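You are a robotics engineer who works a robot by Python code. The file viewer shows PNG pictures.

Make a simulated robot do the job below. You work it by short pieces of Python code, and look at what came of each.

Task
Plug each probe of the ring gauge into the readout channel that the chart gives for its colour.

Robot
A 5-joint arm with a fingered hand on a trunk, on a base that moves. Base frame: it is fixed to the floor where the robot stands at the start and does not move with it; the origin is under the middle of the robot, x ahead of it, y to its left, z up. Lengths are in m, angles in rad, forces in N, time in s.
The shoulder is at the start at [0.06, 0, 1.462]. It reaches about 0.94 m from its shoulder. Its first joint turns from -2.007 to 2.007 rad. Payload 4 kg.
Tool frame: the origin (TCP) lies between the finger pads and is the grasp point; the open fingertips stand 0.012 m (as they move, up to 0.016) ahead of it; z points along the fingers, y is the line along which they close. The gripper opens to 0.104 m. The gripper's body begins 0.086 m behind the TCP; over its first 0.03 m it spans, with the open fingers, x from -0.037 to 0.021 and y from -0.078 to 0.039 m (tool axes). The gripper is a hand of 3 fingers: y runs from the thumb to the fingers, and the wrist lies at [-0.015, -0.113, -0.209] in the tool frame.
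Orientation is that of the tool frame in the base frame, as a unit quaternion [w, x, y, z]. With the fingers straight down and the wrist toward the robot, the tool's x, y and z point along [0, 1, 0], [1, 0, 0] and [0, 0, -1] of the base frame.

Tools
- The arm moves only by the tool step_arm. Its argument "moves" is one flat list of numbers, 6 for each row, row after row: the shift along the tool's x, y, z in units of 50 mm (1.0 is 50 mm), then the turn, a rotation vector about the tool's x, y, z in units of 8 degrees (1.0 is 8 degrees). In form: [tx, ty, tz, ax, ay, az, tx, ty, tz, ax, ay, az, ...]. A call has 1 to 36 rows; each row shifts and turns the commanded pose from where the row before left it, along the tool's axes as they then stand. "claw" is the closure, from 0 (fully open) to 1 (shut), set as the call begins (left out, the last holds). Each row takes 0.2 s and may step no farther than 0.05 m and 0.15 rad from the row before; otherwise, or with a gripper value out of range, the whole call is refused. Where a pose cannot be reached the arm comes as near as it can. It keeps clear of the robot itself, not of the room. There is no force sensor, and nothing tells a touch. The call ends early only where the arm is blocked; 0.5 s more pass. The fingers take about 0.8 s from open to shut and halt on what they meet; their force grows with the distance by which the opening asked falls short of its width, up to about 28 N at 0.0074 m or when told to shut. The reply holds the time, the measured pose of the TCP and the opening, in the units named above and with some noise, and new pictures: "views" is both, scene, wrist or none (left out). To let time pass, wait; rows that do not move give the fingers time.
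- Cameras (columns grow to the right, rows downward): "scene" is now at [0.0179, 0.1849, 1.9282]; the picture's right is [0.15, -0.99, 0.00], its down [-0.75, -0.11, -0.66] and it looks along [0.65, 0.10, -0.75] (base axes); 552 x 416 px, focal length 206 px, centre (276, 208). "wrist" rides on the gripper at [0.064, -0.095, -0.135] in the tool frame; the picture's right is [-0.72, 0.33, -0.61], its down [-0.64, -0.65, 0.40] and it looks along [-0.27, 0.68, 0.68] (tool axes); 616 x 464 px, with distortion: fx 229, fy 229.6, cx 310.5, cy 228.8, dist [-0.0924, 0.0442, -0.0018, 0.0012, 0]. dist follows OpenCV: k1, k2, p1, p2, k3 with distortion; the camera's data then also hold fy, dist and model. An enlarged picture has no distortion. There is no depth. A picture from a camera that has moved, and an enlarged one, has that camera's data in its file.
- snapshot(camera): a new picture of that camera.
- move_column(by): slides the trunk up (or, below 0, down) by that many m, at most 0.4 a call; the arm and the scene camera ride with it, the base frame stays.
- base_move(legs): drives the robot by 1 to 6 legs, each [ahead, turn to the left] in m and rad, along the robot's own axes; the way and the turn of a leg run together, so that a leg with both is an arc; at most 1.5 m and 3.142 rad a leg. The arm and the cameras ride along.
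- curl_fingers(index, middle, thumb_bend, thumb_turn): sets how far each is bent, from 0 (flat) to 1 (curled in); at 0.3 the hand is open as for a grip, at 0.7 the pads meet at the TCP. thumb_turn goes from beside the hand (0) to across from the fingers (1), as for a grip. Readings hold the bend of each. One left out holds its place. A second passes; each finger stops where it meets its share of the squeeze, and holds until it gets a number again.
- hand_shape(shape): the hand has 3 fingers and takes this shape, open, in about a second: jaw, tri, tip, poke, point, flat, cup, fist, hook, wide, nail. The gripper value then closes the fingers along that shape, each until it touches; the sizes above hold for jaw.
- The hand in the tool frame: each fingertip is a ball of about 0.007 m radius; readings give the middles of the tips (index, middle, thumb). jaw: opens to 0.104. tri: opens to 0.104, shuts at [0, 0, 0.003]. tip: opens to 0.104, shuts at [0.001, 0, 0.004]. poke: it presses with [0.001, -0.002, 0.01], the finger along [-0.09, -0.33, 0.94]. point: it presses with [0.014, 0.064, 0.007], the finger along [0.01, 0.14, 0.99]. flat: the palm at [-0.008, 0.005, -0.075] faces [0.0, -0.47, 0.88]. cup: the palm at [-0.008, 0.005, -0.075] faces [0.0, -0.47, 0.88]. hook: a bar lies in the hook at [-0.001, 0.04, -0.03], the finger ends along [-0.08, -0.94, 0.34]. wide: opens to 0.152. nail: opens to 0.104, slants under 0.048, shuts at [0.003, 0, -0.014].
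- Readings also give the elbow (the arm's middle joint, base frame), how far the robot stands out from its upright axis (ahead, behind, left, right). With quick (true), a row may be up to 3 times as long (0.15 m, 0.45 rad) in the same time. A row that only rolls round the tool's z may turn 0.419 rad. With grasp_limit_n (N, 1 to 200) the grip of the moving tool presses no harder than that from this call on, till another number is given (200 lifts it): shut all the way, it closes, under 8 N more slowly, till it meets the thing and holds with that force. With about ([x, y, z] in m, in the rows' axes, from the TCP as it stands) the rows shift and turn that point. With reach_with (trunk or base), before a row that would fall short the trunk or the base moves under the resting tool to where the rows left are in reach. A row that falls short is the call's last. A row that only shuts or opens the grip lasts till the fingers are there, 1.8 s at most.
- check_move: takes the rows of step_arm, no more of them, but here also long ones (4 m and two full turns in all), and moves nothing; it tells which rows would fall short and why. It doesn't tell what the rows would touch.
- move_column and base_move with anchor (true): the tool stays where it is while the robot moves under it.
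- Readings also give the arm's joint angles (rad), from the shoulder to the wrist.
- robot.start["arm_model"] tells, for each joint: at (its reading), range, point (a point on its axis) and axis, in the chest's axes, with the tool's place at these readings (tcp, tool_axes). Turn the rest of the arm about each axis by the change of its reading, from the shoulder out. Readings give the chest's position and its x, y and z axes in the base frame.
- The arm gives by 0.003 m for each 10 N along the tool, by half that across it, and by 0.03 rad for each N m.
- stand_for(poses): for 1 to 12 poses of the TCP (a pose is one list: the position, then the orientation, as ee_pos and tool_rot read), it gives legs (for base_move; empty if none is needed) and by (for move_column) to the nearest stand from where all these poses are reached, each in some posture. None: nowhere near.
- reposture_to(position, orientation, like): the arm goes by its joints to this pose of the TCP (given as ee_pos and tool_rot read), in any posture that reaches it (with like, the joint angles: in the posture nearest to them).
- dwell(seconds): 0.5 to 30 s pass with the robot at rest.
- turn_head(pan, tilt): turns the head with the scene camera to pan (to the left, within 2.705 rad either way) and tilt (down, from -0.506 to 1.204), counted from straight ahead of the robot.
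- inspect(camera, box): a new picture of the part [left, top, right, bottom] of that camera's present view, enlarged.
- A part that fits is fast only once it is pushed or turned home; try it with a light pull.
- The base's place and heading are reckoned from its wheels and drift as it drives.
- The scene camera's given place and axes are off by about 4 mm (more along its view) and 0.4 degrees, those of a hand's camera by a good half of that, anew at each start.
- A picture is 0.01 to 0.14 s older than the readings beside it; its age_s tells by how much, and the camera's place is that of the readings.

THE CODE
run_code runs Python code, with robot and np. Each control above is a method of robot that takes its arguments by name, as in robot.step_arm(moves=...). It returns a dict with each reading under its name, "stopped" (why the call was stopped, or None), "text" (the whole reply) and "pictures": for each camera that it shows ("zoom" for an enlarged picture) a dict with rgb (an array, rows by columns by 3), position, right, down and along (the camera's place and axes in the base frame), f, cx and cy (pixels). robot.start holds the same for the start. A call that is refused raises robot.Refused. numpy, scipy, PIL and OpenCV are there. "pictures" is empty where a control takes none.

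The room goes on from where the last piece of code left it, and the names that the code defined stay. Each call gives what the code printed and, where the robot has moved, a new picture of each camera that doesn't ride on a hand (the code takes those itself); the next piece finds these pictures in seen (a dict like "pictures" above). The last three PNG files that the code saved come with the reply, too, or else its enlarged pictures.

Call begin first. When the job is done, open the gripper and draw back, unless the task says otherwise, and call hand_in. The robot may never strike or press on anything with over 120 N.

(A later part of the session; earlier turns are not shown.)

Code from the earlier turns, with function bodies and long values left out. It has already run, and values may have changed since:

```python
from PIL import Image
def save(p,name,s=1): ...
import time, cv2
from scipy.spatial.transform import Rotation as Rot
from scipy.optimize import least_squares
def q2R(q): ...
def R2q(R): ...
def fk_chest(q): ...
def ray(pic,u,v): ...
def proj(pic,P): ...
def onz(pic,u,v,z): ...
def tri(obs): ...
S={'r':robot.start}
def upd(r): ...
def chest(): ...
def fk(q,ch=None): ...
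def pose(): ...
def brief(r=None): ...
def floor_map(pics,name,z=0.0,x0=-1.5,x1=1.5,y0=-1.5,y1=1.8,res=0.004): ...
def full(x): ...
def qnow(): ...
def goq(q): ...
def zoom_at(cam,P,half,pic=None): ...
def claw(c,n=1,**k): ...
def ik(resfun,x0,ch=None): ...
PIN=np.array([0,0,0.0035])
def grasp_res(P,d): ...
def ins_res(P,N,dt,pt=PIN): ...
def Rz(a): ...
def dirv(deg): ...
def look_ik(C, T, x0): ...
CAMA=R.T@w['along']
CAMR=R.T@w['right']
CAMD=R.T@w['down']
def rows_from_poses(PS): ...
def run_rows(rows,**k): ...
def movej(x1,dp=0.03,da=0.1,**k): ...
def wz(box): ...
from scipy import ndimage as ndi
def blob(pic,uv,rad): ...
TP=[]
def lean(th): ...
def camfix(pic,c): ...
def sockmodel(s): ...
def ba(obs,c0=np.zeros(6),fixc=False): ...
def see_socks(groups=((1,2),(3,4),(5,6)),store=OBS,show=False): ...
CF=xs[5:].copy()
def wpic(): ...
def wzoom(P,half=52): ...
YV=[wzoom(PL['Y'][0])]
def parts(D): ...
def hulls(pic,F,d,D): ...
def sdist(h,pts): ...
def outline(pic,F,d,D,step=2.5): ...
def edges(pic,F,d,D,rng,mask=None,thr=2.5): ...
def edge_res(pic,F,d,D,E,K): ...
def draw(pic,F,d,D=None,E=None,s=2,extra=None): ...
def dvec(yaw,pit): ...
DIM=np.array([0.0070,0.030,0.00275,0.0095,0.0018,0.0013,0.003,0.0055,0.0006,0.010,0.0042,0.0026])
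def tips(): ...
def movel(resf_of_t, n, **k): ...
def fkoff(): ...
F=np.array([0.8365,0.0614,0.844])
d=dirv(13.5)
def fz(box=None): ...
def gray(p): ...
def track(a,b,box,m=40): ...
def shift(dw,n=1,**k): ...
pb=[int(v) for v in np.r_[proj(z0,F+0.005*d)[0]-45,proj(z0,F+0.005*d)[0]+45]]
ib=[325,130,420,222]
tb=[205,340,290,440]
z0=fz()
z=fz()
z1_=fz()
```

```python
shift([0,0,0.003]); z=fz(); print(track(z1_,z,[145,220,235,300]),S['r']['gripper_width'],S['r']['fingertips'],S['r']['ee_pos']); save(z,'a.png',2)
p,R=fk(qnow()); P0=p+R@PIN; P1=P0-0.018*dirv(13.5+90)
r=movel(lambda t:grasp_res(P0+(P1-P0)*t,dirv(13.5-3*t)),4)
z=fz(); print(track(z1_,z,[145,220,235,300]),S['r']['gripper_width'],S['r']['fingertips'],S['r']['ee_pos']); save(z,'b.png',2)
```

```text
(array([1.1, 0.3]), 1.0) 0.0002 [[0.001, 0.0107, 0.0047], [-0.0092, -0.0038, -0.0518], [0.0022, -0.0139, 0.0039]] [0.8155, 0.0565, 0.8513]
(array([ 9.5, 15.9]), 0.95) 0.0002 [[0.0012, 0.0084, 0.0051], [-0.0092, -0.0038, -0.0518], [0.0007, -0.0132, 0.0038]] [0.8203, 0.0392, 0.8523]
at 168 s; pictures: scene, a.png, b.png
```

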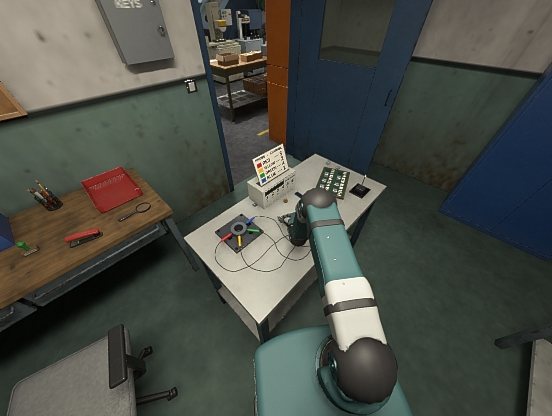

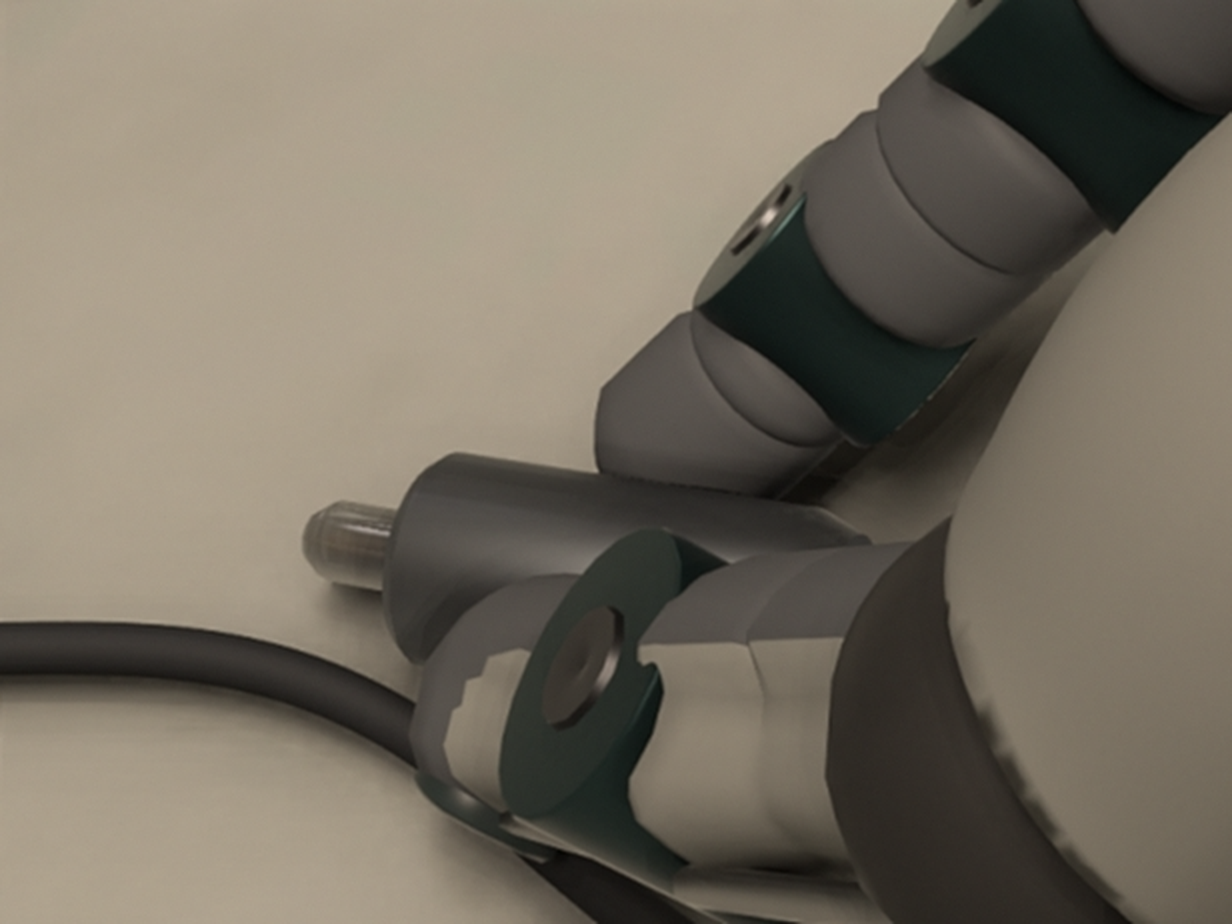

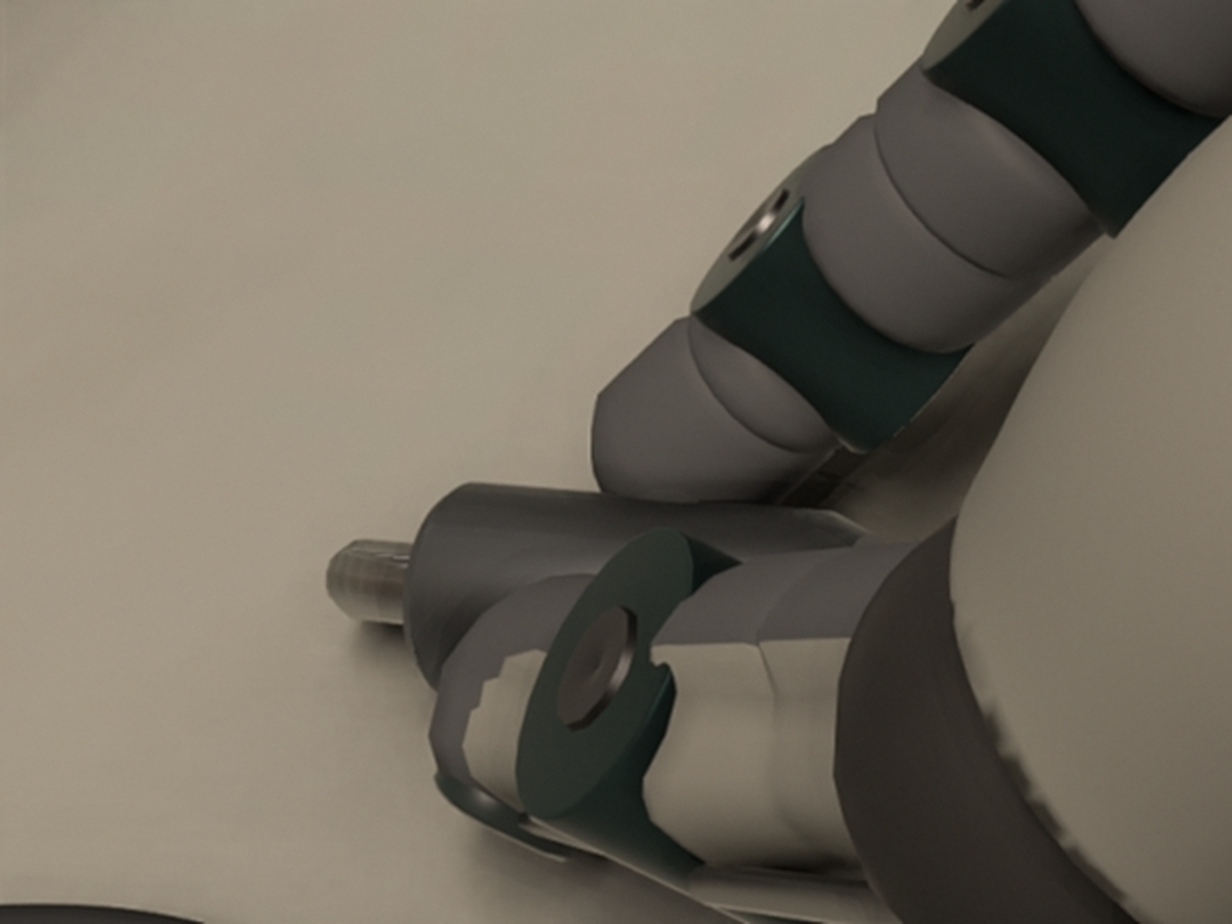

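```python
r=claw(0.75,3); print(r['text'])
z=fz(); save(z,'a.png',2)
r=shift([0,0,0.012],3); z0=fz(); save(z0,'b.png',2); print(r['ee_pos'])
```

```text
time_s: 170.0
ee_pos: [0.8197, 0.0388, 0.8527]
tool_rot: [-0.042, 0.878, 0.082, 0.47]
gripper_width: 0.0254
shape: tip
bend: [0.59, 0.93, 0.59, 1.0]
fingertips: [[0.0008, 0.0201, 0.0037], [-0.0091, -0.004, -0.0482], [-0.0002, -0.0205, 0.0034]]
joint angles: [0.021, 1.248, 0.0, 1.606, 0.0, -0.826, 1.187]
elbow: [0.5042, 0.1896, 1.2883]
joints allow a turn about the tool's z of: [0.0, 0.0]
trunk travel left (down, up): [-0.725, 0.265]
robot x, y, heading: [0.1654, 0.3917, -0.53]
stands out: [0.77, 0.286, 0.326, 0.326]
chest position: [0.1681, 0.3938, 1.2133]
chest axes: [[0.8621, -0.5068, -0.0001], [0.5068, 0.8621, -0.0001], [0.0001, 0.0, 1.0]]
head pan, tilt: [-0.15, 0.799]
[0.821, 0.0388, 0.8638]
at 171 s; pictures: scene, a.png, b.png
```

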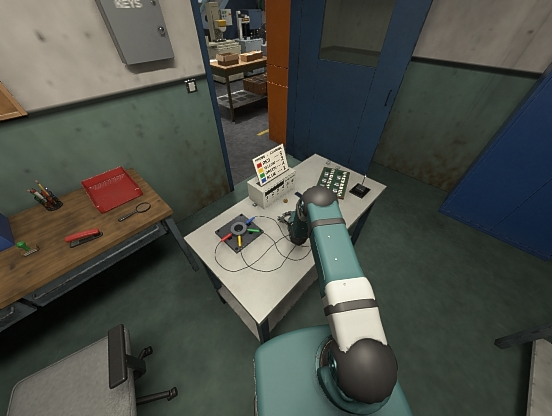

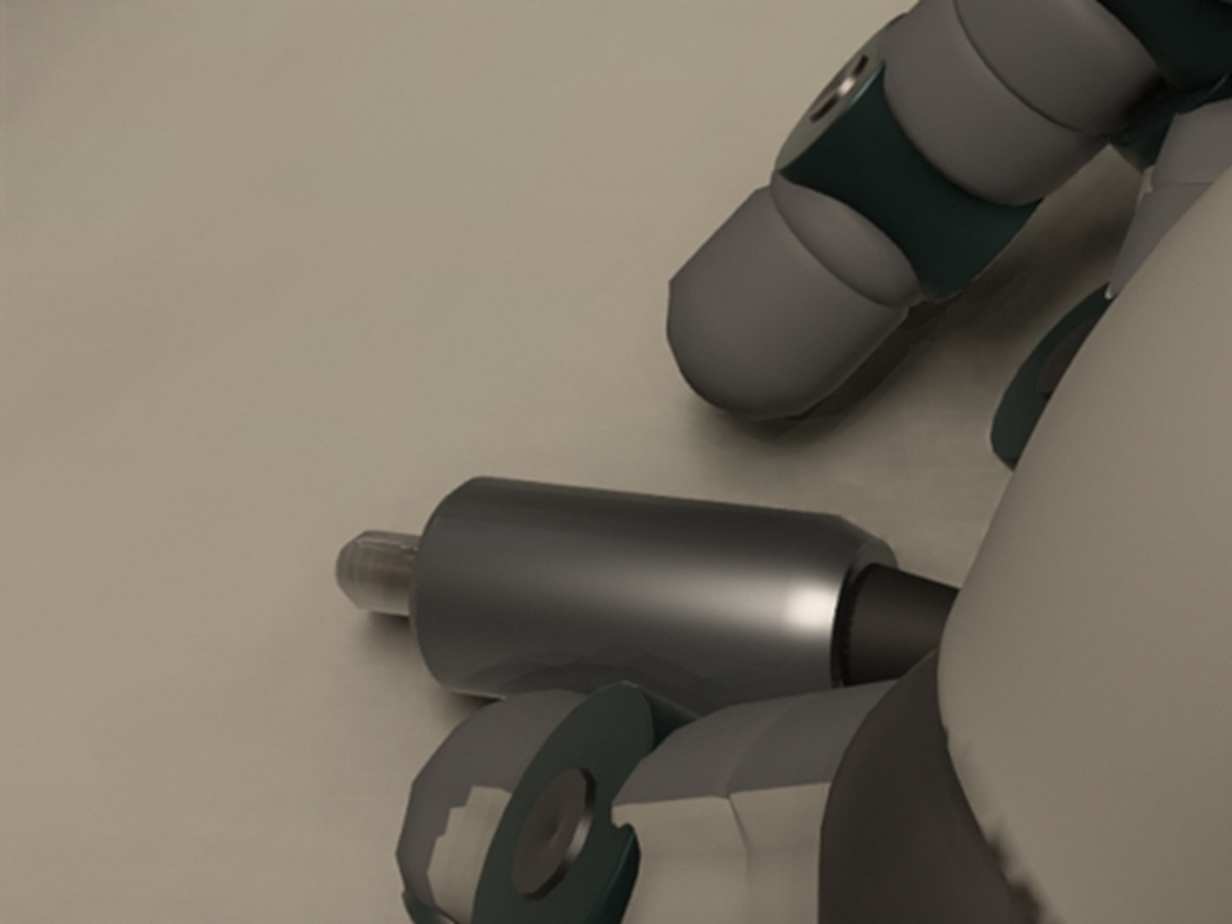

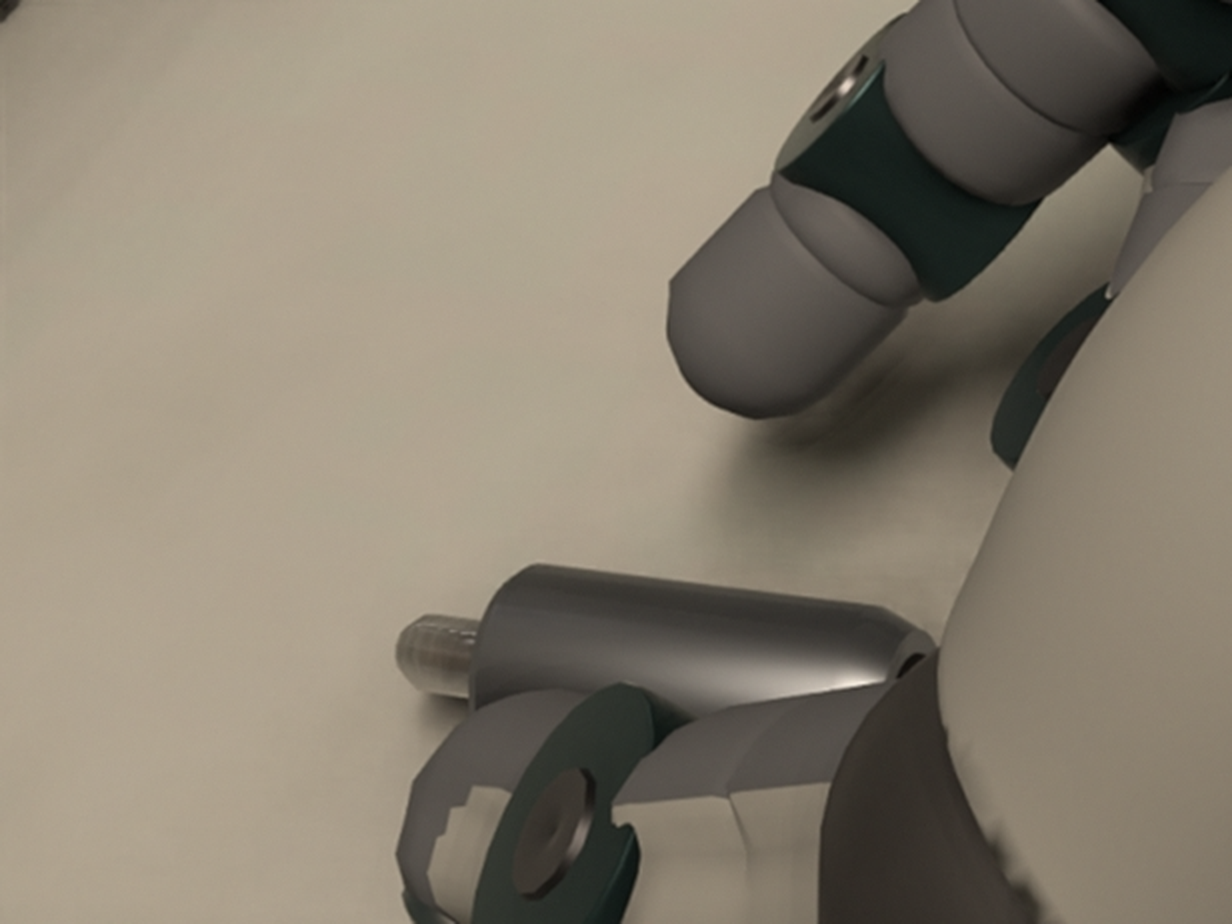

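```python
pb=[190,280,290,340]
zs_=[]
for dz in [0.0015]*4+[-0.0015]*4+[0.003,-0.003,0.003,-0.003]:
    r=shift([0,0,dz]); t1=r['time_s']; e1=r['ee_pos']; z=fz([245,228,349,306]); a=track(z0,z,[260,270,440,315],50)[0]
    r=upd(robot.dwell(seconds=0.7)); z=fz(); b=track(z0,z,[260,270,440,315],50)[0]
    print(dz,t1,e1,a,'|',r['ee_pos'],b,r['chest position'])
```

```text
0.0015 171.5 [0.8202, 0.0395, 0.865] [0.8 3.2] | [0.8201, 0.0395, 0.8648] [3.  4.7] [0.1681, 0.3938, 1.2133]
0.0015 172.7 [0.8193, 0.0385, 0.8671] [ 6.8 13.7] | [0.8193, 0.0385, 0.8669] [ 4.7 13.3] [0.1681, 0.3938, 1.2133]
0.0015 174.0 [0.8198, 0.0385, 0.8681] [ 7.  19.4] | [0.8198, 0.0385, 0.8681] [ 8.4 19.9] [0.1681, 0.3938, 1.2133]
0.0015 175.3 [0.8197, 0.0391, 0.8695] [11.4 25.7] | [0.8198, 0.0391, 0.8696] [10.3 26.3] [0.1681, 0.3938, 1.2133]
-0.0015 176.5 [0.8196, 0.0377, 0.8693] [ 8.4 25.6] | [0.8196, 0.0376, 0.8693] [ 2.  25.2] [0.1681, 0.3938, 1.2133]
-0.0015 177.6 [0.8208, 0.0385, 0.8668] [ 2.5 22.7] | [0.8208, 0.0385, 0.8668] [ 1.1 20.8] [0.1681, 0.3938, 1.2133]
-0.0015 178.9 [0.8203, 0.0378, 0.8637] [-2.3 14.2] | [0.8204, 0.0377, 0.8638] [-0.9 13.7] [0.1681, 0.3938, 1.2133]
-0.0015 180.0 [0.8187, 0.0385, 0.8645] [-2.8  8.7] | [0.8187, 0.0385, 0.8645] [-5.9  4. ] [0.1681, 0.3938, 1.2133]
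0.003 181.3 [0.8196, 0.039, 0.8674] [ 0.2 14.7] | [0.8196, 0.039, 0.8673] [-1.4 15.3] [0.1681, 0.3938, 1.2133]
-0.003 182.5 [0.8199, 0.0388, 0.864] [-5.3  2.9] | [0.8199, 0.0387, 0.8643] [-5.7  4. ] [0.1681, 0.3938, 1.2133]
0.003 183.9 [0.819, 0.0379, 0.8677] [ 0.9 19. ] | [0.819, 0.038, 0.8675] [-0.2 17.3] [0.1681, 0.3938, 1.2133]
-0.003 185.1 [0.82, 0.0397, 0.8649] [0.2 2.2] | [0.8201, 0.0396, 0.8651] [-1.7  4.9] [0.1681, 0.3938, 1.2133]
at 186 s; pictures: scene, 294_zoom.png, 296_zoom.png, 298_zoom.png
```

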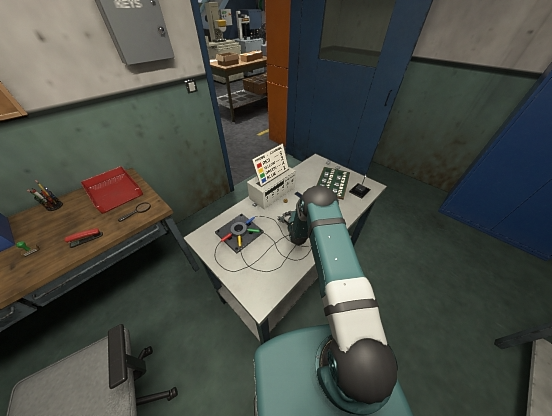

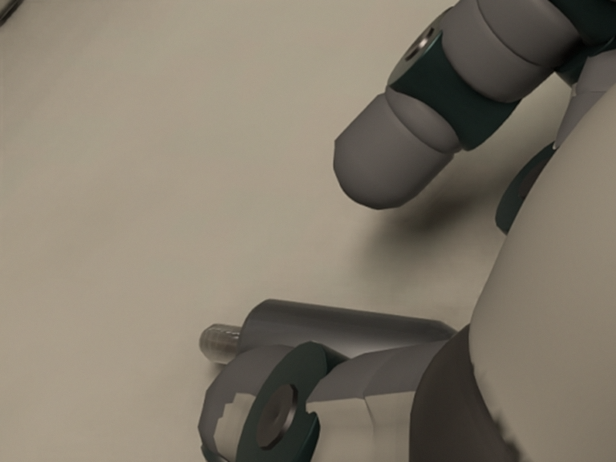

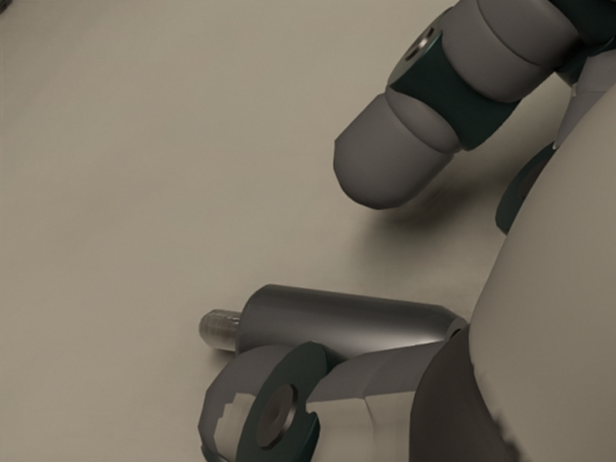

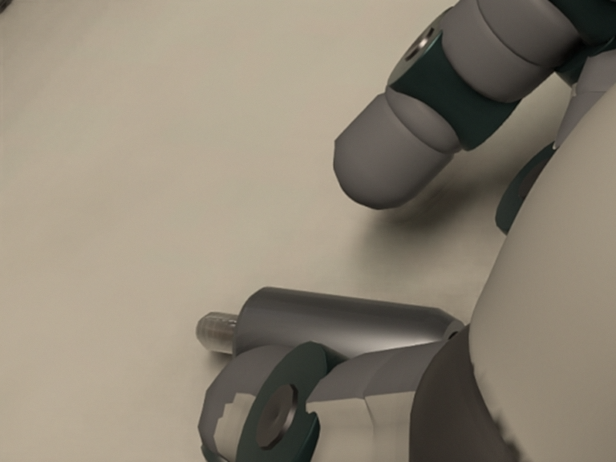

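```python
shift([0,0,-0.010],3); upd(robot.dwell(seconds=0.5)); z0=fz()
pb=[165,235,300,320]; ib=[328,120,420,200]; tb=[215,365,300,450]
print(S['r']['ee_pos'])
for i in range(8):
    shift([0,0,-0.001]); z=fz(); a,b,c=track(z0,z,pb,50)[0],track(z0,z,ib,15)[0],track(z0,z,tb,15)[0]
    print('plug',a,'idx',b,'th',c,S['r']['ee_pos'],tips()[[0,2],2])
    if np.abs(b).max()>1.5 or np.abs(c).max()>2.5: break
Image.fromarray(draw(z,F,d,extra=tips()[[0,2]])).save('a.png')
```

```text
[0.8195, 0.0387, 0.8546]
plug [-1.6 -2.9] idx [-0.  0.] th [0. 0.] [0.8201, 0.0398, 0.8543] [0.853  0.8522]
plug [-4.8 -9.1] idx [-0.1  0.1] th [0. 0.] [0.819, 0.0383, 0.8529] [0.8516 0.8508]
plug [ -7.7 -14.1] idx [-0.1  0.1] th [-0.  -0.7] [0.8197, 0.0381, 0.8512] [0.8499 0.85  ]
plug [ -8. -16.] idx [-0.1  0.1] th [-1.2 -3.7] [0.8197, 0.0382, 0.8511] [0.8498 0.8499]
at 189 s; pictures: scene, a.png
```

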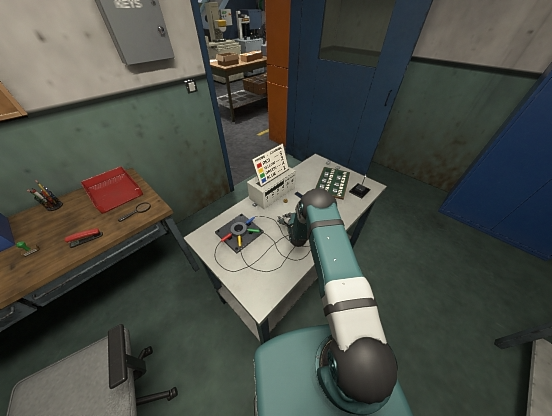

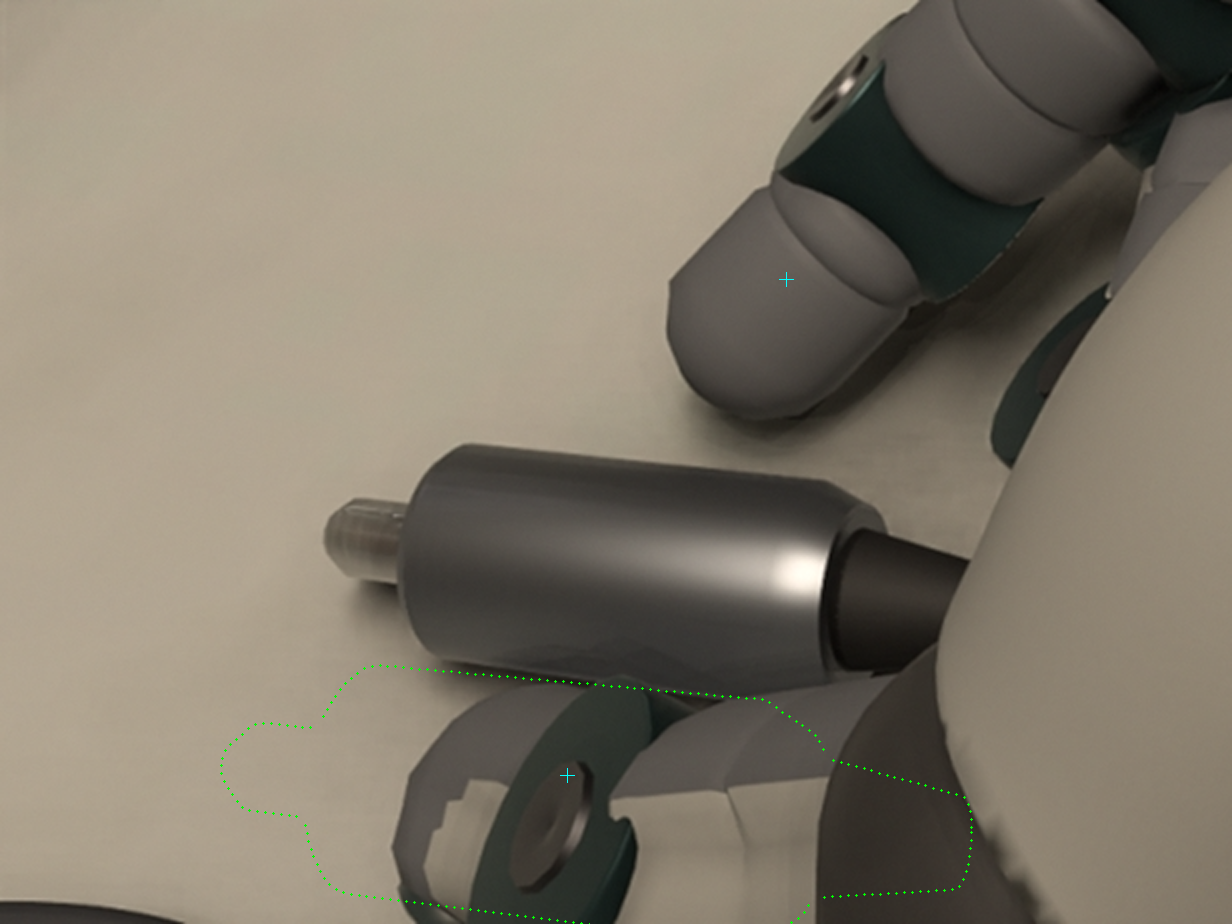

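```python
ims=[]
for c,lim in [(0.86,12),(0.91,12),(1.0,12)]:
    r=claw(c,2,grasp_limit_n=lim); upd(robot.dwell(seconds=0.5)); print(c,S['r']['gripper_width'],S['r']['fingertips'],S['r']['ee_pos'])
    z=fz(); ims.append(z['rgb'])
shift([0,0,0.008],2); upd(robot.dwell(seconds=0.5)); print(S['r']['gripper_width'],S['r']['fingertips'],S['r']['ee_pos']); z=fz(); ims.append(z['rgb'])
Image.fromarray(np.vstack([np.hstack(ims[:2]),np.hstack(ims[2:])])).save('a.png')
```

```text
0.86 0.0153 [[0.0008, 0.0117, 0.0027], [-0.0076, -0.0026, -0.0524], [0.0008, -0.014, 0.0035]] [0.8192, 0.0403, 0.8489]
0.91 0.015 [[0.0008, 0.0111, 0.0034], [-0.009, -0.0016, -0.0567], [0.0009, -0.013, 0.0031]] [0.8193, 0.0404, 0.8487]
1.0 0.015 [[0.0008, 0.0111, 0.0034], [-0.009, -0.0016, -0.0567], [0.0009, -0.013, 0.0031]] [0.8193, 0.0404, 0.8487]
0.0149 [[0.0008, 0.0111, 0.0034], [-0.009, -0.0016, -0.0567], [0.0009, -0.013, 0.0031]] [0.8195, 0.0396, 0.8571]
at 194 s; pictures: scene, a.png
```

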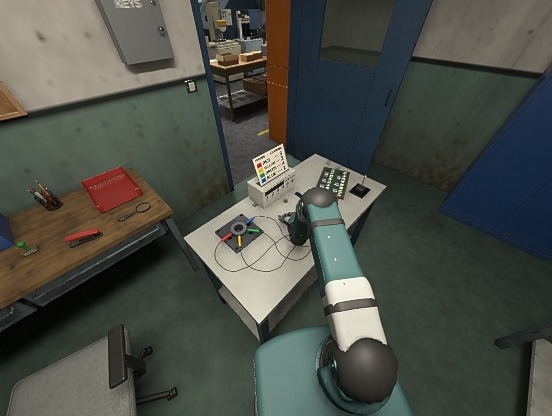

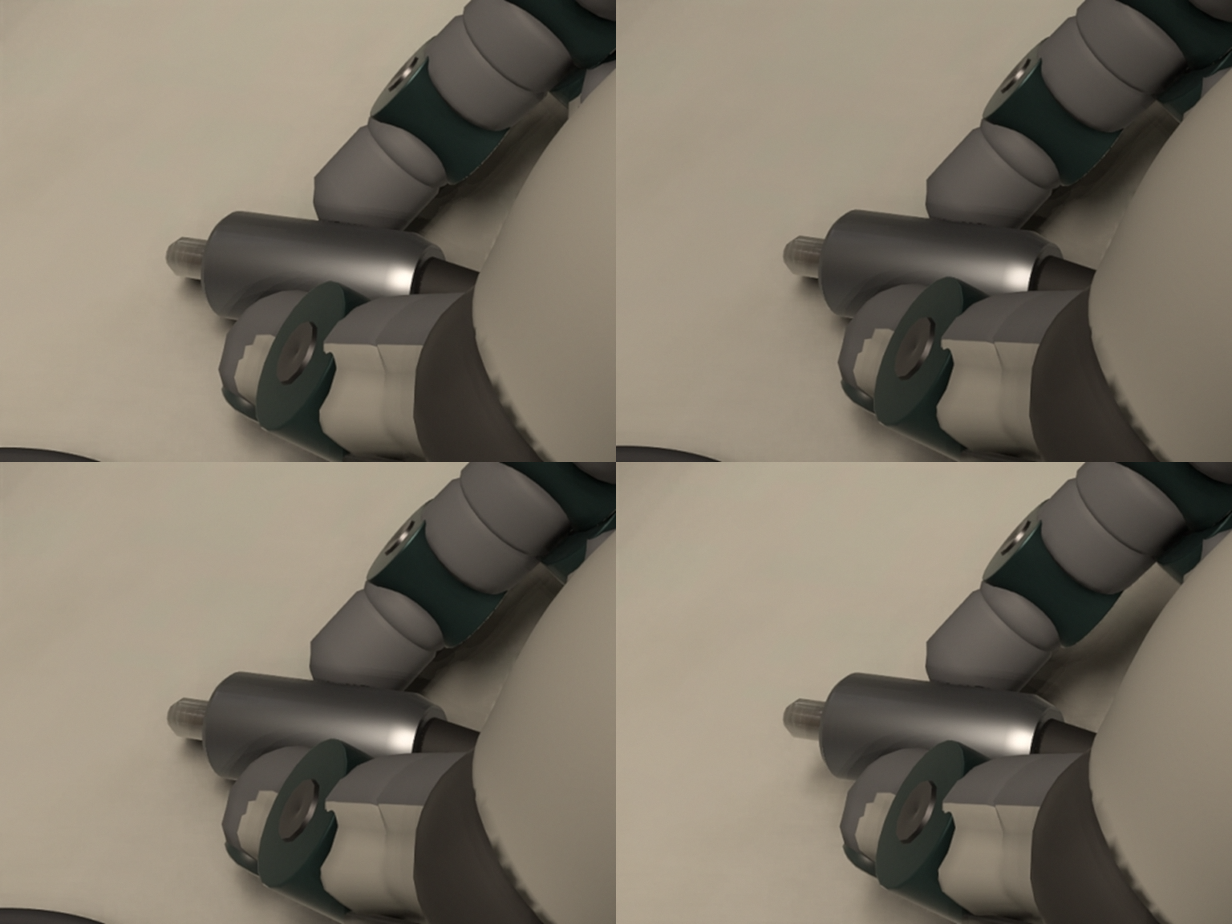

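```python
zg=z; pg,Rg=pose(); Rg=fk(qnow())[1]
ZT=z0  # on the table, before the grip
shift([0,0,0.035],6); upd(robot.dwell(seconds=0.5)); print(S['r']['gripper_width'],S['r']['fingertips'],S['r']['ee_pos'])
z=fz(); print(track(zg,z,[165,235,300,300],30))
Image.fromarray(cv2.resize(z['rgb'][180:350,150:500],None,fx=4,fy=4,interpolation=cv2.INTER_CUBIC)).save('a.png')
Image.fromarray(cv2.resize(ZT['rgb'][190:370,150:500],None,fx=4,fy=4,interpolation=cv2.INTER_CUBIC)).save('b.png')
save(wpic(),'c.png',1.5)
```

```text
0.0001 [[0.0016, 0.0041, 0.0047], [-0.0085, -0.0029, -0.0531], [0.0, -0.005, 0.0027]] [0.8188, 0.0376, 0.8935]
(array([30, 30]), 0.37)
at 196 s; pictures: scene, a.png, b.png, c.png
```

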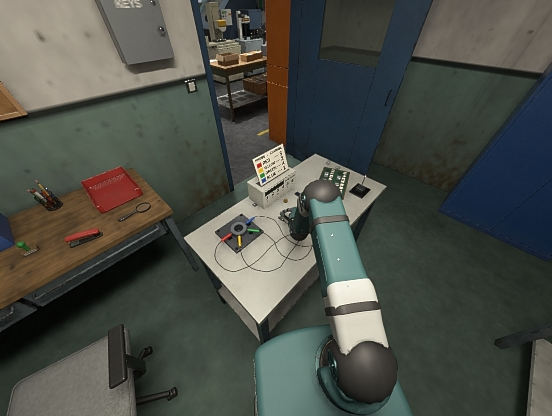

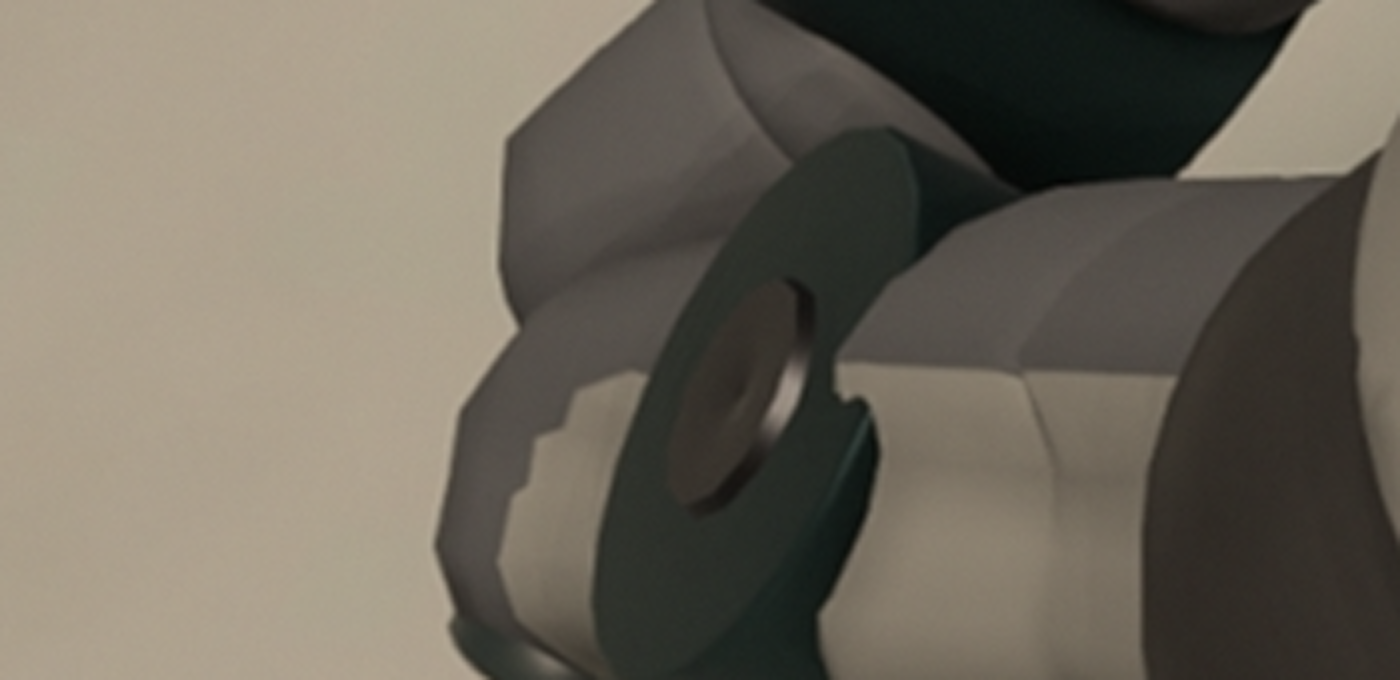

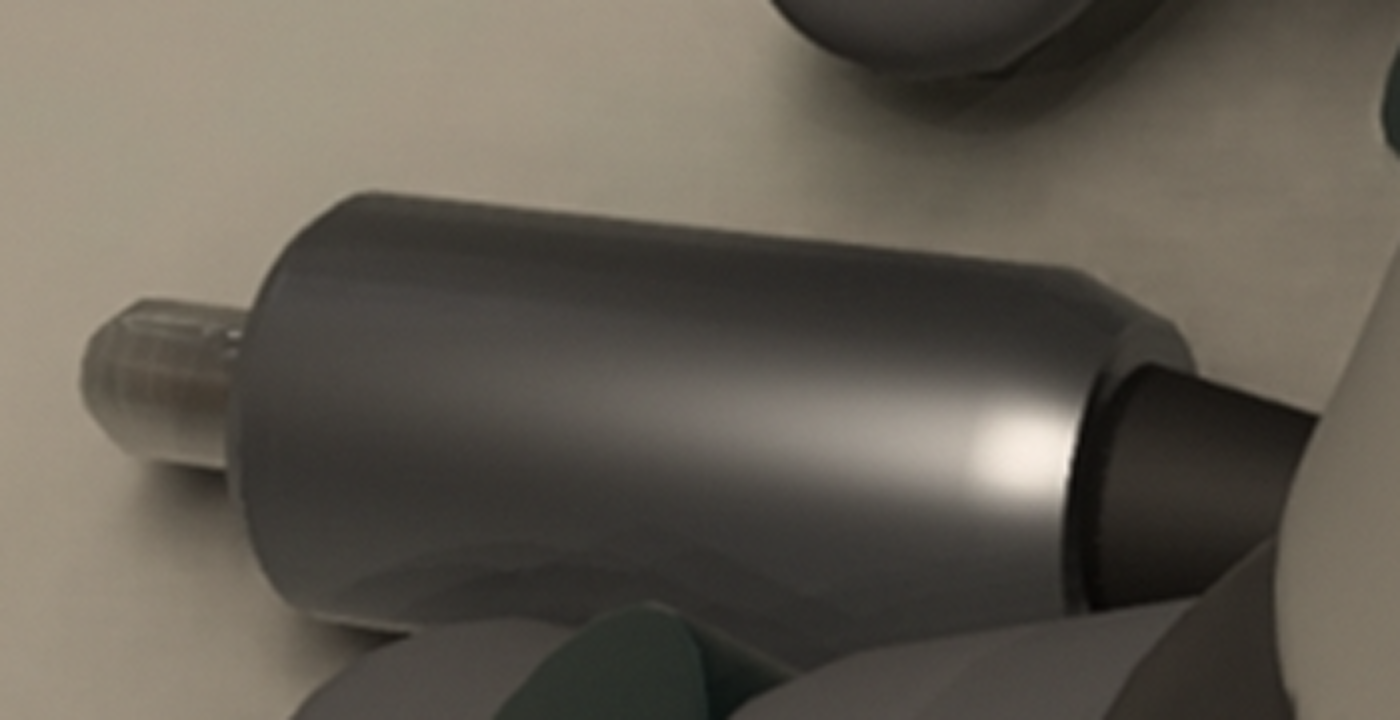

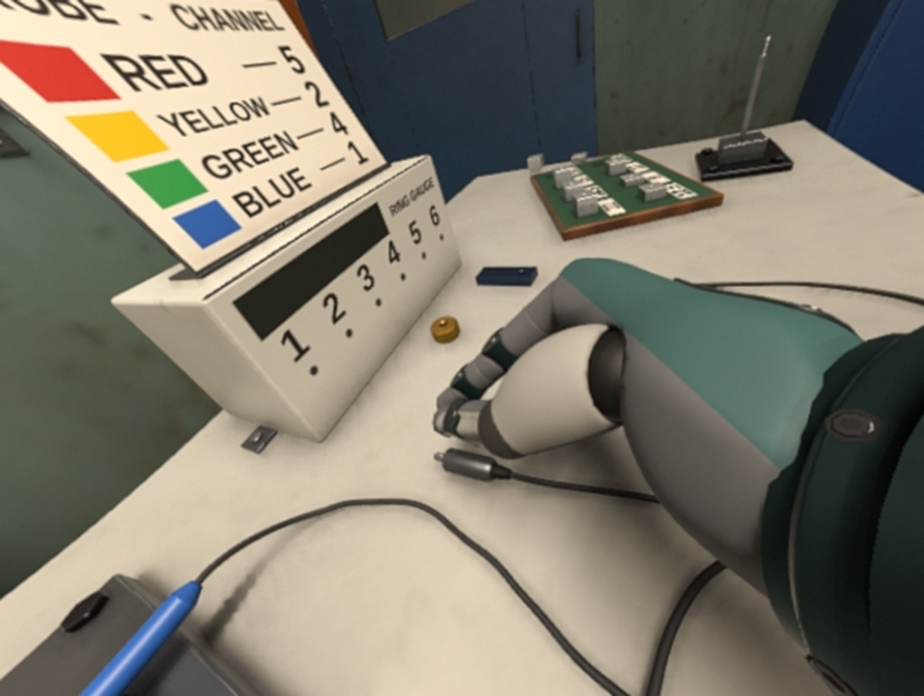

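```python
claw(0.75,3,grasp_limit_n=200)
p,R=fk(qnow()); P0=p+R@PIN; P1=P0-0.035*dirv(10)+[0,0,-0.015]
r=movel(lambda t:grasp_res(P0+(P1-P0)*t,dirv(10.5)),4); upd(robot.dwell(seconds=0.5))
z=wzoom(np.array([0.825,0.04,0.847])); save(z,'a.png',2); ZY=z
```

```text
at 200 s; pictures: scene, a.png
```

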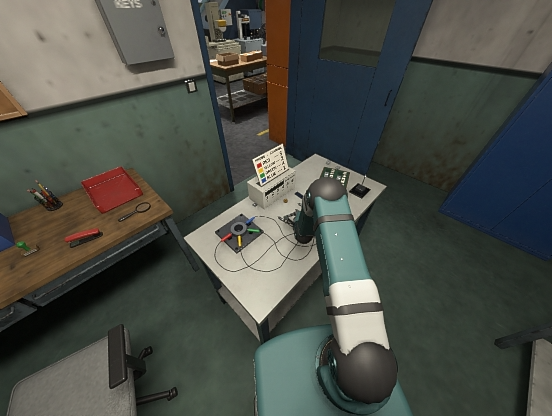

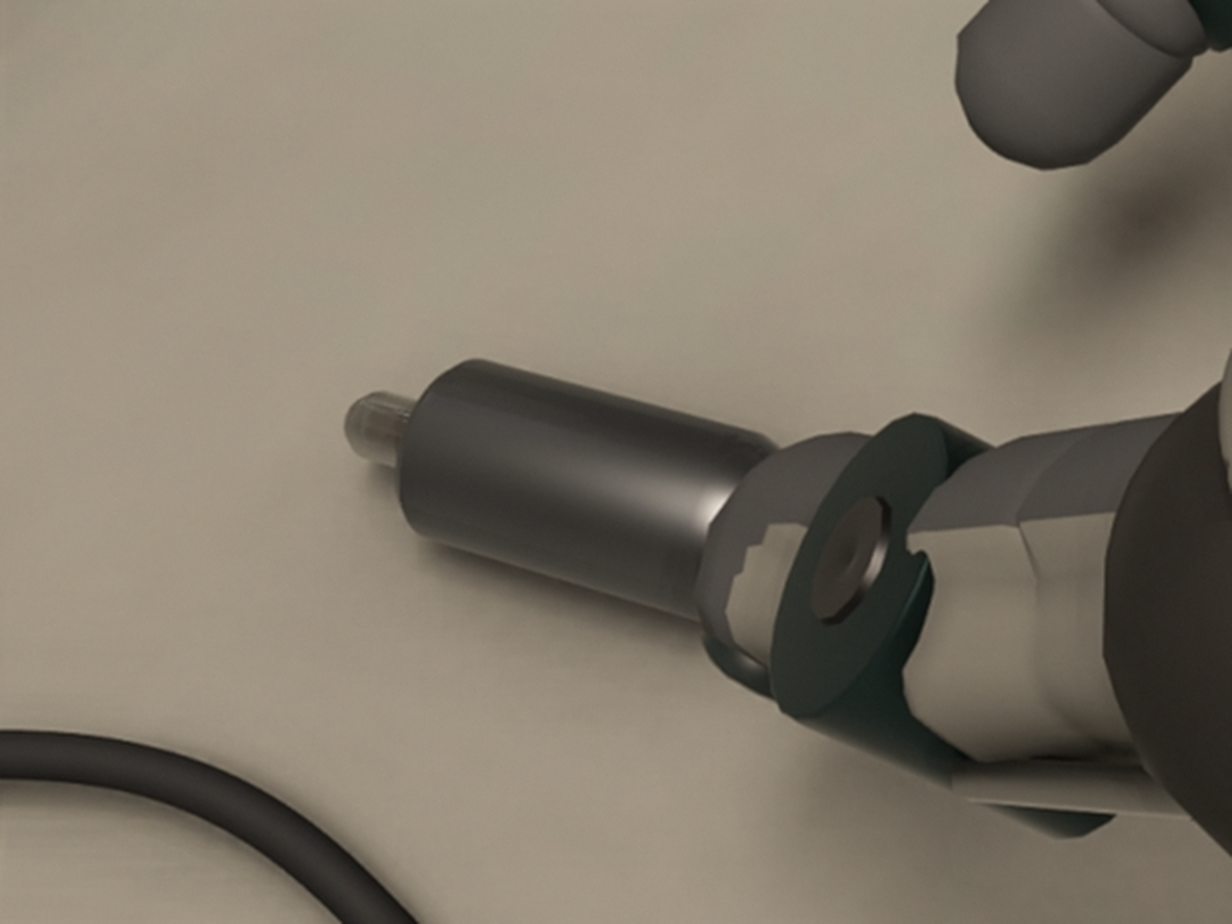

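```python
def edges(pic,F,d,D,rng,mask=None,thr=2.0):
    g=ndi.gaussian_filter(pic['rgb'].astype(float).mean(2),0.7); P,Nn,K=outline(pic,F,d,D)
    t=np.arange(-rng,rng+0.01,0.2); X=P[:,None,:]+Nn[:,None,:]*t[None,:,None]
    Tn=np.stack([-Nn[:,1],Nn[:,0]],1)
    I=np.mean([ndi.map_coordinates(g,[X[...,1]+k*Tn[:,1:2],X[...,0]+k*Tn[:,0:1]],order=3,mode='nearest') for k in (-1,0,1)],0)
    G=np.abs(np.gradient(I,0.2,axis=1)); j=G.argmax(1); gm=G.max(1)
    ok=(gm>thr)&(j>0)&(j<len(t)-1); E=X[np.arange(len(P)),j]
    if mask is not None: ok&=mask(E)
    return E[ok],K[ok]
def njac(f,h): return lambda x:np.stack([(f(x+dx)-f(x-dx))/(2*dx.sum()) for dx in np.diag(h)],1)
man={0:[(81,375),(145,298),(245,311),(115,318),(92,342),(130,455),(220,470),(100,425)],1:[(252,305),(280,255),(320,218),(360,193),(375,191),(700,231),(1060,267),(1100,285),(1170,322),(1195,365),(226,470),(240,540),(265,585),(300,612),(400,633)],2:[(1200,377),(1315,415)]}
E=np.array([((u+.5)/4-.5+150,(v+.5)/4-.5+190) for k in man for u,v in man[k]]); K=np.array([k for k in man for _ in man[k]])
D0=DIM.copy(); sig=np.array([1e-6]+[0.002]*11)
f=lambda x: np.r_[edge_res(ZT,x[:3],dvec(x[3],0),x[4:],E,K),(x[4:]-D0)/sig]
h=np.r_[[2e-5]*3,5e-4,[2e-5]*12]
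s=least_squares(f,np.r_[0.84,0.044,0.847,0.22,DIM],jac=njac(f,h),x_scale=h*50); x=s.x; print(x[:3],np.degrees(x[3]),(x[4:]*1000).round(2),s.fun.round(1))
# joint fit of several table views
views=[(ZT,lambda E:(E[:,1]<345)&(E[:,0]<475)&~((E[:,0]>250)&(E[:,1]>310)),np.r_[x[:4]]),
       (YV[2],lambda E:~((E[:,0]>335)&(E[:,1]>272))&(E[:,0]<465),np.r_[0.835,0.063,0.847,0.235]),
       (YV[0],None,np.r_[0.836,0.0615,0.847,0.235]),
       (ZY,lambda E:(E[:,0]<340)|((E[:,1]<225)&(E[:,0]<380)),np.r_[0.845,0.045,0.847,0.2])]
clicks=[None,((332,432),(780,525)),((456,345),(737,543)),((348,422),(700,528))]
D=x[4:].copy(); X=[]
for (pic,m,x0),c in zip(views,clicks):
    if c is not None:
        T=onz(pic,c[0][0]/2,c[0][1]/2,0.8475); B=onz(pic,c[1][0]/2,c[1][1]/2,0.8475); dd=(T-B)/np.linalg.norm(T-B); x0=np.r_[T-dd*(D[3]+0.0003),np.arctan2(dd[1],dd[0])]
    for rng in (6,4,2.5):
        E,K=edges(pic,x0[:3],dvec(x0[3],0),D,rng,m); f=lambda y: edge_res(pic,y[:3],dvec(y[3],0),D,E,K)
        x0=least_squares(f,x0,jac=njac(f,h[:4]),x_scale=h[:4]*50,loss='cauchy',f_scale=0.7).x
    X.append(x0); print(x0)
x=np.r_[np.concatenate(X),D]; hh=np.r_[np.tile(h[:4],4),h[4:]]
for rng in (2.5,2):
    EK=[edges(v[0],x[4*i:4*i+3],dvec(x[4*i+3],0),x[16:],rng,v[1]) for i,v in enumerate(views)]
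    f=lambda x: np.concatenate([edge_res(v[0],x[4*i:4*i+3],dvec(x[4*i+3],0),x[16:],*EK[i]) for i,v in enumerate(views)]+[(x[16:]-D0)/sig*np.r_[0.01,[1]*11]])
    s=least_squares(f,x,jac=njac(f,hh),x_scale=hh*50,loss='soft_l1',f_scale=0.3,max_nfev=15); x=s.x
    print(x[:16].reshape(4,4),(x[16:]*1000).round(2),np.median(np.abs(s.fun)))
ims=[draw(v[0],x[4*i:4*i+3],dvec(x[4*i+3],0),x[16:],EK[i][0])[300:740,280:1000] for i,v in enumerate(views)]
Image.fromarray(np.vstack([np.hstack(ims[:2]),np.hstack(ims[2:])])).save('a.png'); XF=x
```

```text
[0.8383 0.0465 0.8482] 9.868366766378912 [ 7.   30.42  2.65  8.89  1.62  1.23  1.96  4.87  0.94 10.02  4.48  2.68] [-0.1 -0.1 -0.5  0.3 -0.   0.   0.5 -0.2  0.2  0.5 -0.7  0.1  0.5  0.   1.6 -1.7  0.1 -0.  -0.1  0.5 -0.2 -0.8  0.2  0.   0.  -0.   0.2 -0.1 -0.3
 -0.1 -0.  -0.5 -0.3  0.2  0.   0.1  0. ]
[0.8386 0.0463 0.8479 0.1801]
[0.8332 0.0644 0.8493 0.2186]
[0.8369 0.0613 0.8433 0.2303]
[0.8365 0.0469 0.8509 0.1145]
[[0.8388 0.0463 0.8478 0.18  ]
 [0.8332 0.0646 0.8495 0.2204]
 [0.8363 0.0616 0.8467 0.2288]
 [0.8367 0.0469 0.8509 0.114 ]] [ 7.   29.71  2.63  8.56  1.52  1.58  2.99  5.87  1.21 10.27  4.37  2.69] 0.1340282421339296
[[0.8386 0.0465 0.8481 0.1801]
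 [0.833  0.0647 0.8498 0.2209]
 [0.8361 0.0617 0.848  0.2283]
 [0.8365 0.047  0.8512 0.1139]] [ 6.99 29.76  2.63  8.5   1.53  1.55  3.12  5.8   1.26 10.09  4.36  2.7 ] 0.17448873521439623
at 200 s; pictures: a.png
```

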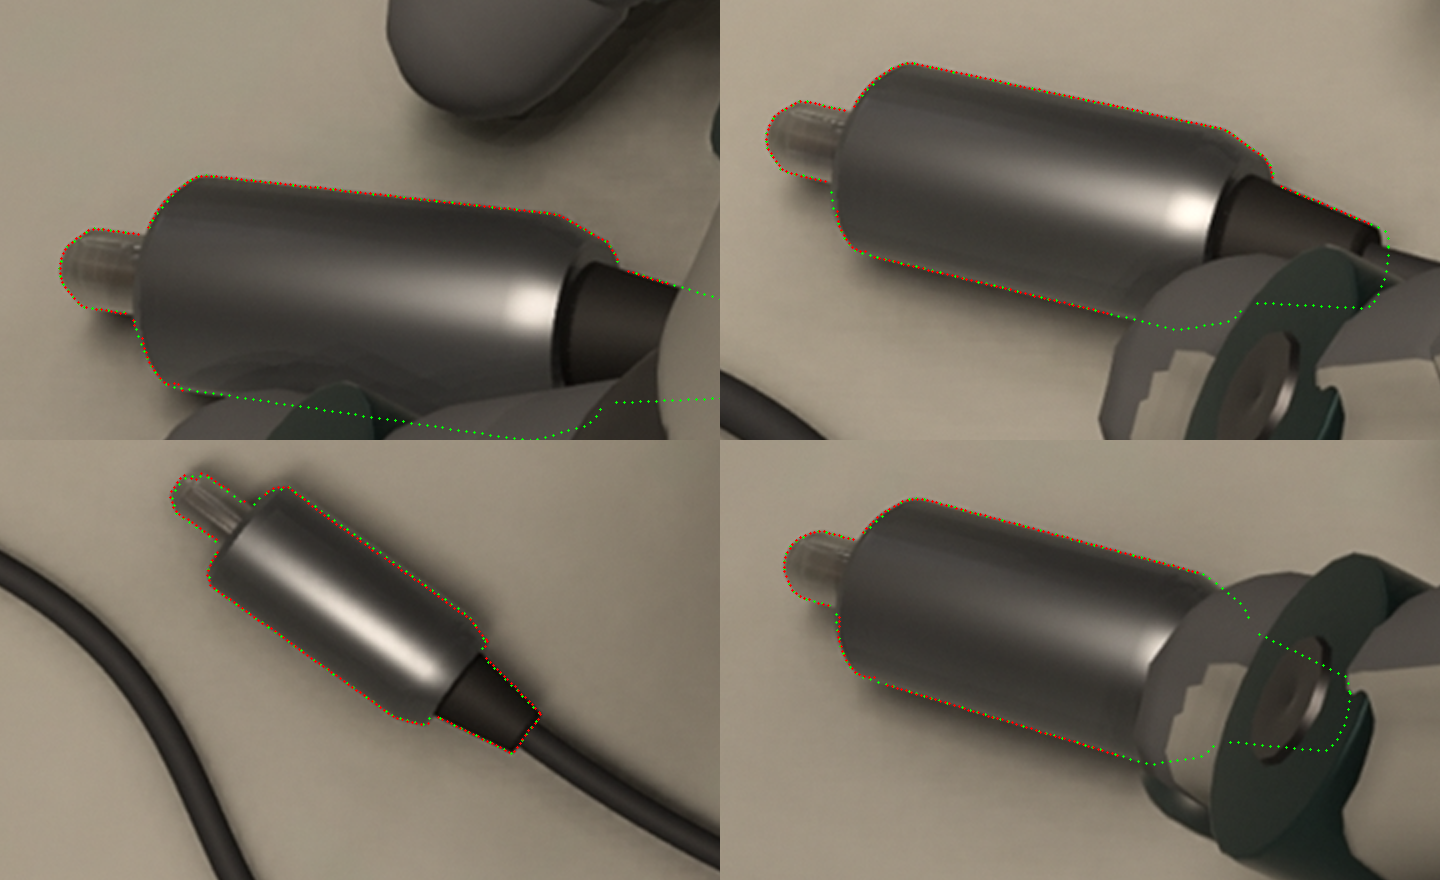

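```python
DIM=XF[16:]*1.008
Rc_t=np.stack([CAMR,CAMD,CAMA],1)
# better camera mount in tool frame from stored readings
Ms=[R.T@np.stack([w['right'],w['down'],w['along']],1) for p,R,w in TP]; Rc_t=Rot.from_matrix(Ms).mean().as_matrix(); CAMP=np.mean([R.T@(w['position']-p) for p,R,w in TP],0)
print(CAMP,np.std([R.T@(w['position']-p) for p,R,w in TP],0),Rc_t)
TCAM=camfix(dict(position=CAMP,right=Rc_t[:,0],down=Rc_t[:,1],along=Rc_t[:,2]),CF)
def totool(pic):
    o=dict(pic); o.update({k:TCAM[k] for k in ('position','right','down','along')}); return o
def toolpose(pic):
    Rw=np.stack([pic['right'],pic['down'],pic['along']],1); Rt=np.stack([TCAM['right'],TCAM['down'],TCAM['along']],1)
    R=Rw@Rt.T; return pic['position']-R@TCAM['position'],R
def fitplug(pic,F0,d0,mask=None,rngs=(6,4,2.5,2),up=None,wup=0.0,zpri=None):
    a=np.cross(d0,[0.01,0.02,1]); a/=np.linalg.norm(a); b=np.cross(d0,a)
    dv=lambda y:(d0+y[3]*a+y[4]*b)/np.linalg.norm(d0+y[3]*a+y[4]*b)
    y=np.r_[F0,0,0]; h=np.r_[[2e-5]*3,5e-4,5e-4]
    for rng in rngs:
        E,K=edges(pic,y[:3],dv(y),DIM,rng,mask)
        def f(y):
            r=edge_res(pic,y[:3],dv(y),DIM,E,K); r=np.sign(r)*np.sqrt(2*0.25*np.log1p(r*r/0.25)*(1+rng/4))
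            ex=[]
            if up is not None: ex.append(wup*(dv(y)@up))
            if zpri is not None: ex.append((y[2]-zpri[0])*zpri[1])
            return np.r_[r,ex]
        s=least_squares(f,y,jac=njac(f,h),x_scale=h*50,max_nfev=30); y=s.x
    r=edge_res(pic,y[:3],dv(y),DIM,E,K)
    return y[:3],dv(y),E,float(np.median(np.abs(r)))
def polymask(poly):
    poly=np.array(poly,np.float32); return lambda E:np.array([cv2.pointPolygonTest(poly,(float(u),float(v)),False)>0 for u,v in E],bool)
T=onz(zg,168,256,0.8555); B=onz(zg,440,283,0.8555); dd=(T-B)/np.linalg.norm(T-B)
m=polymask([(140,190),(310,190),(310,232),(405,240),(405,215),(450,215),(470,262),(470,275),(300,280),(228,300),(225,330),(140,330)])
for wup in (0,1000):
    Fg,dg,E,er=fitplug(zg,T-dd*DIM[3],dd,m,up=np.array([0,0,1.]),wup=wup); p,R=toolpose(zg)
    Ft=R.T@(Fg-p); dt=R.T@dg; print(Fg,dg,er,'tool',Ft,dt)
    mid=np.array([0.0008,-0.001,0.0033]); s_=(mid-Ft)@dt; print('pinch behind front',s_,'axis-mid',R@(Ft+s_*dt-mid),Ft+s_*dt-mid)
Image.fromarray(draw(zg,Fg,dg,E=E,extra=[p+R@np.array(t) for t in [[0.0008,0.0111,0.0034],[0.0009,-0.013,0.0031],mid]])).save('a.png')
```

```text
[ 0.0653 -0.0946 -0.1345] [0.0008 0.0008 0.0009] [[-0.7192 -0.6407 -0.2689]
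 [ 0.3261 -0.6529  0.6836]
 [-0.6136  0.404   0.6785]]
[0.8392 0.0443 0.8563] [0.9879 0.1553 0.0049] 0.21487819406308972 tool [ 0.0099 -0.001   0.0179] [0.5586 0.0289 0.829 ]
pinch behind front -0.017187638132007608 axis-mid [-0.0001  0.0005 -0.0006] [-0.0005 -0.0005  0.0004]
[0.8391 0.0444 0.8565] [0.9884 0.1517 0.0002] 0.2093760283651136 tool [ 0.0099 -0.0012  0.0177] [0.5546 0.0325 0.8315]
pinch behind front -0.01703361858453197 axis-mid [-0.0001  0.0007 -0.0004] [-0.0003 -0.0007  0.0002]
at 200 s; pictures: a.png
```

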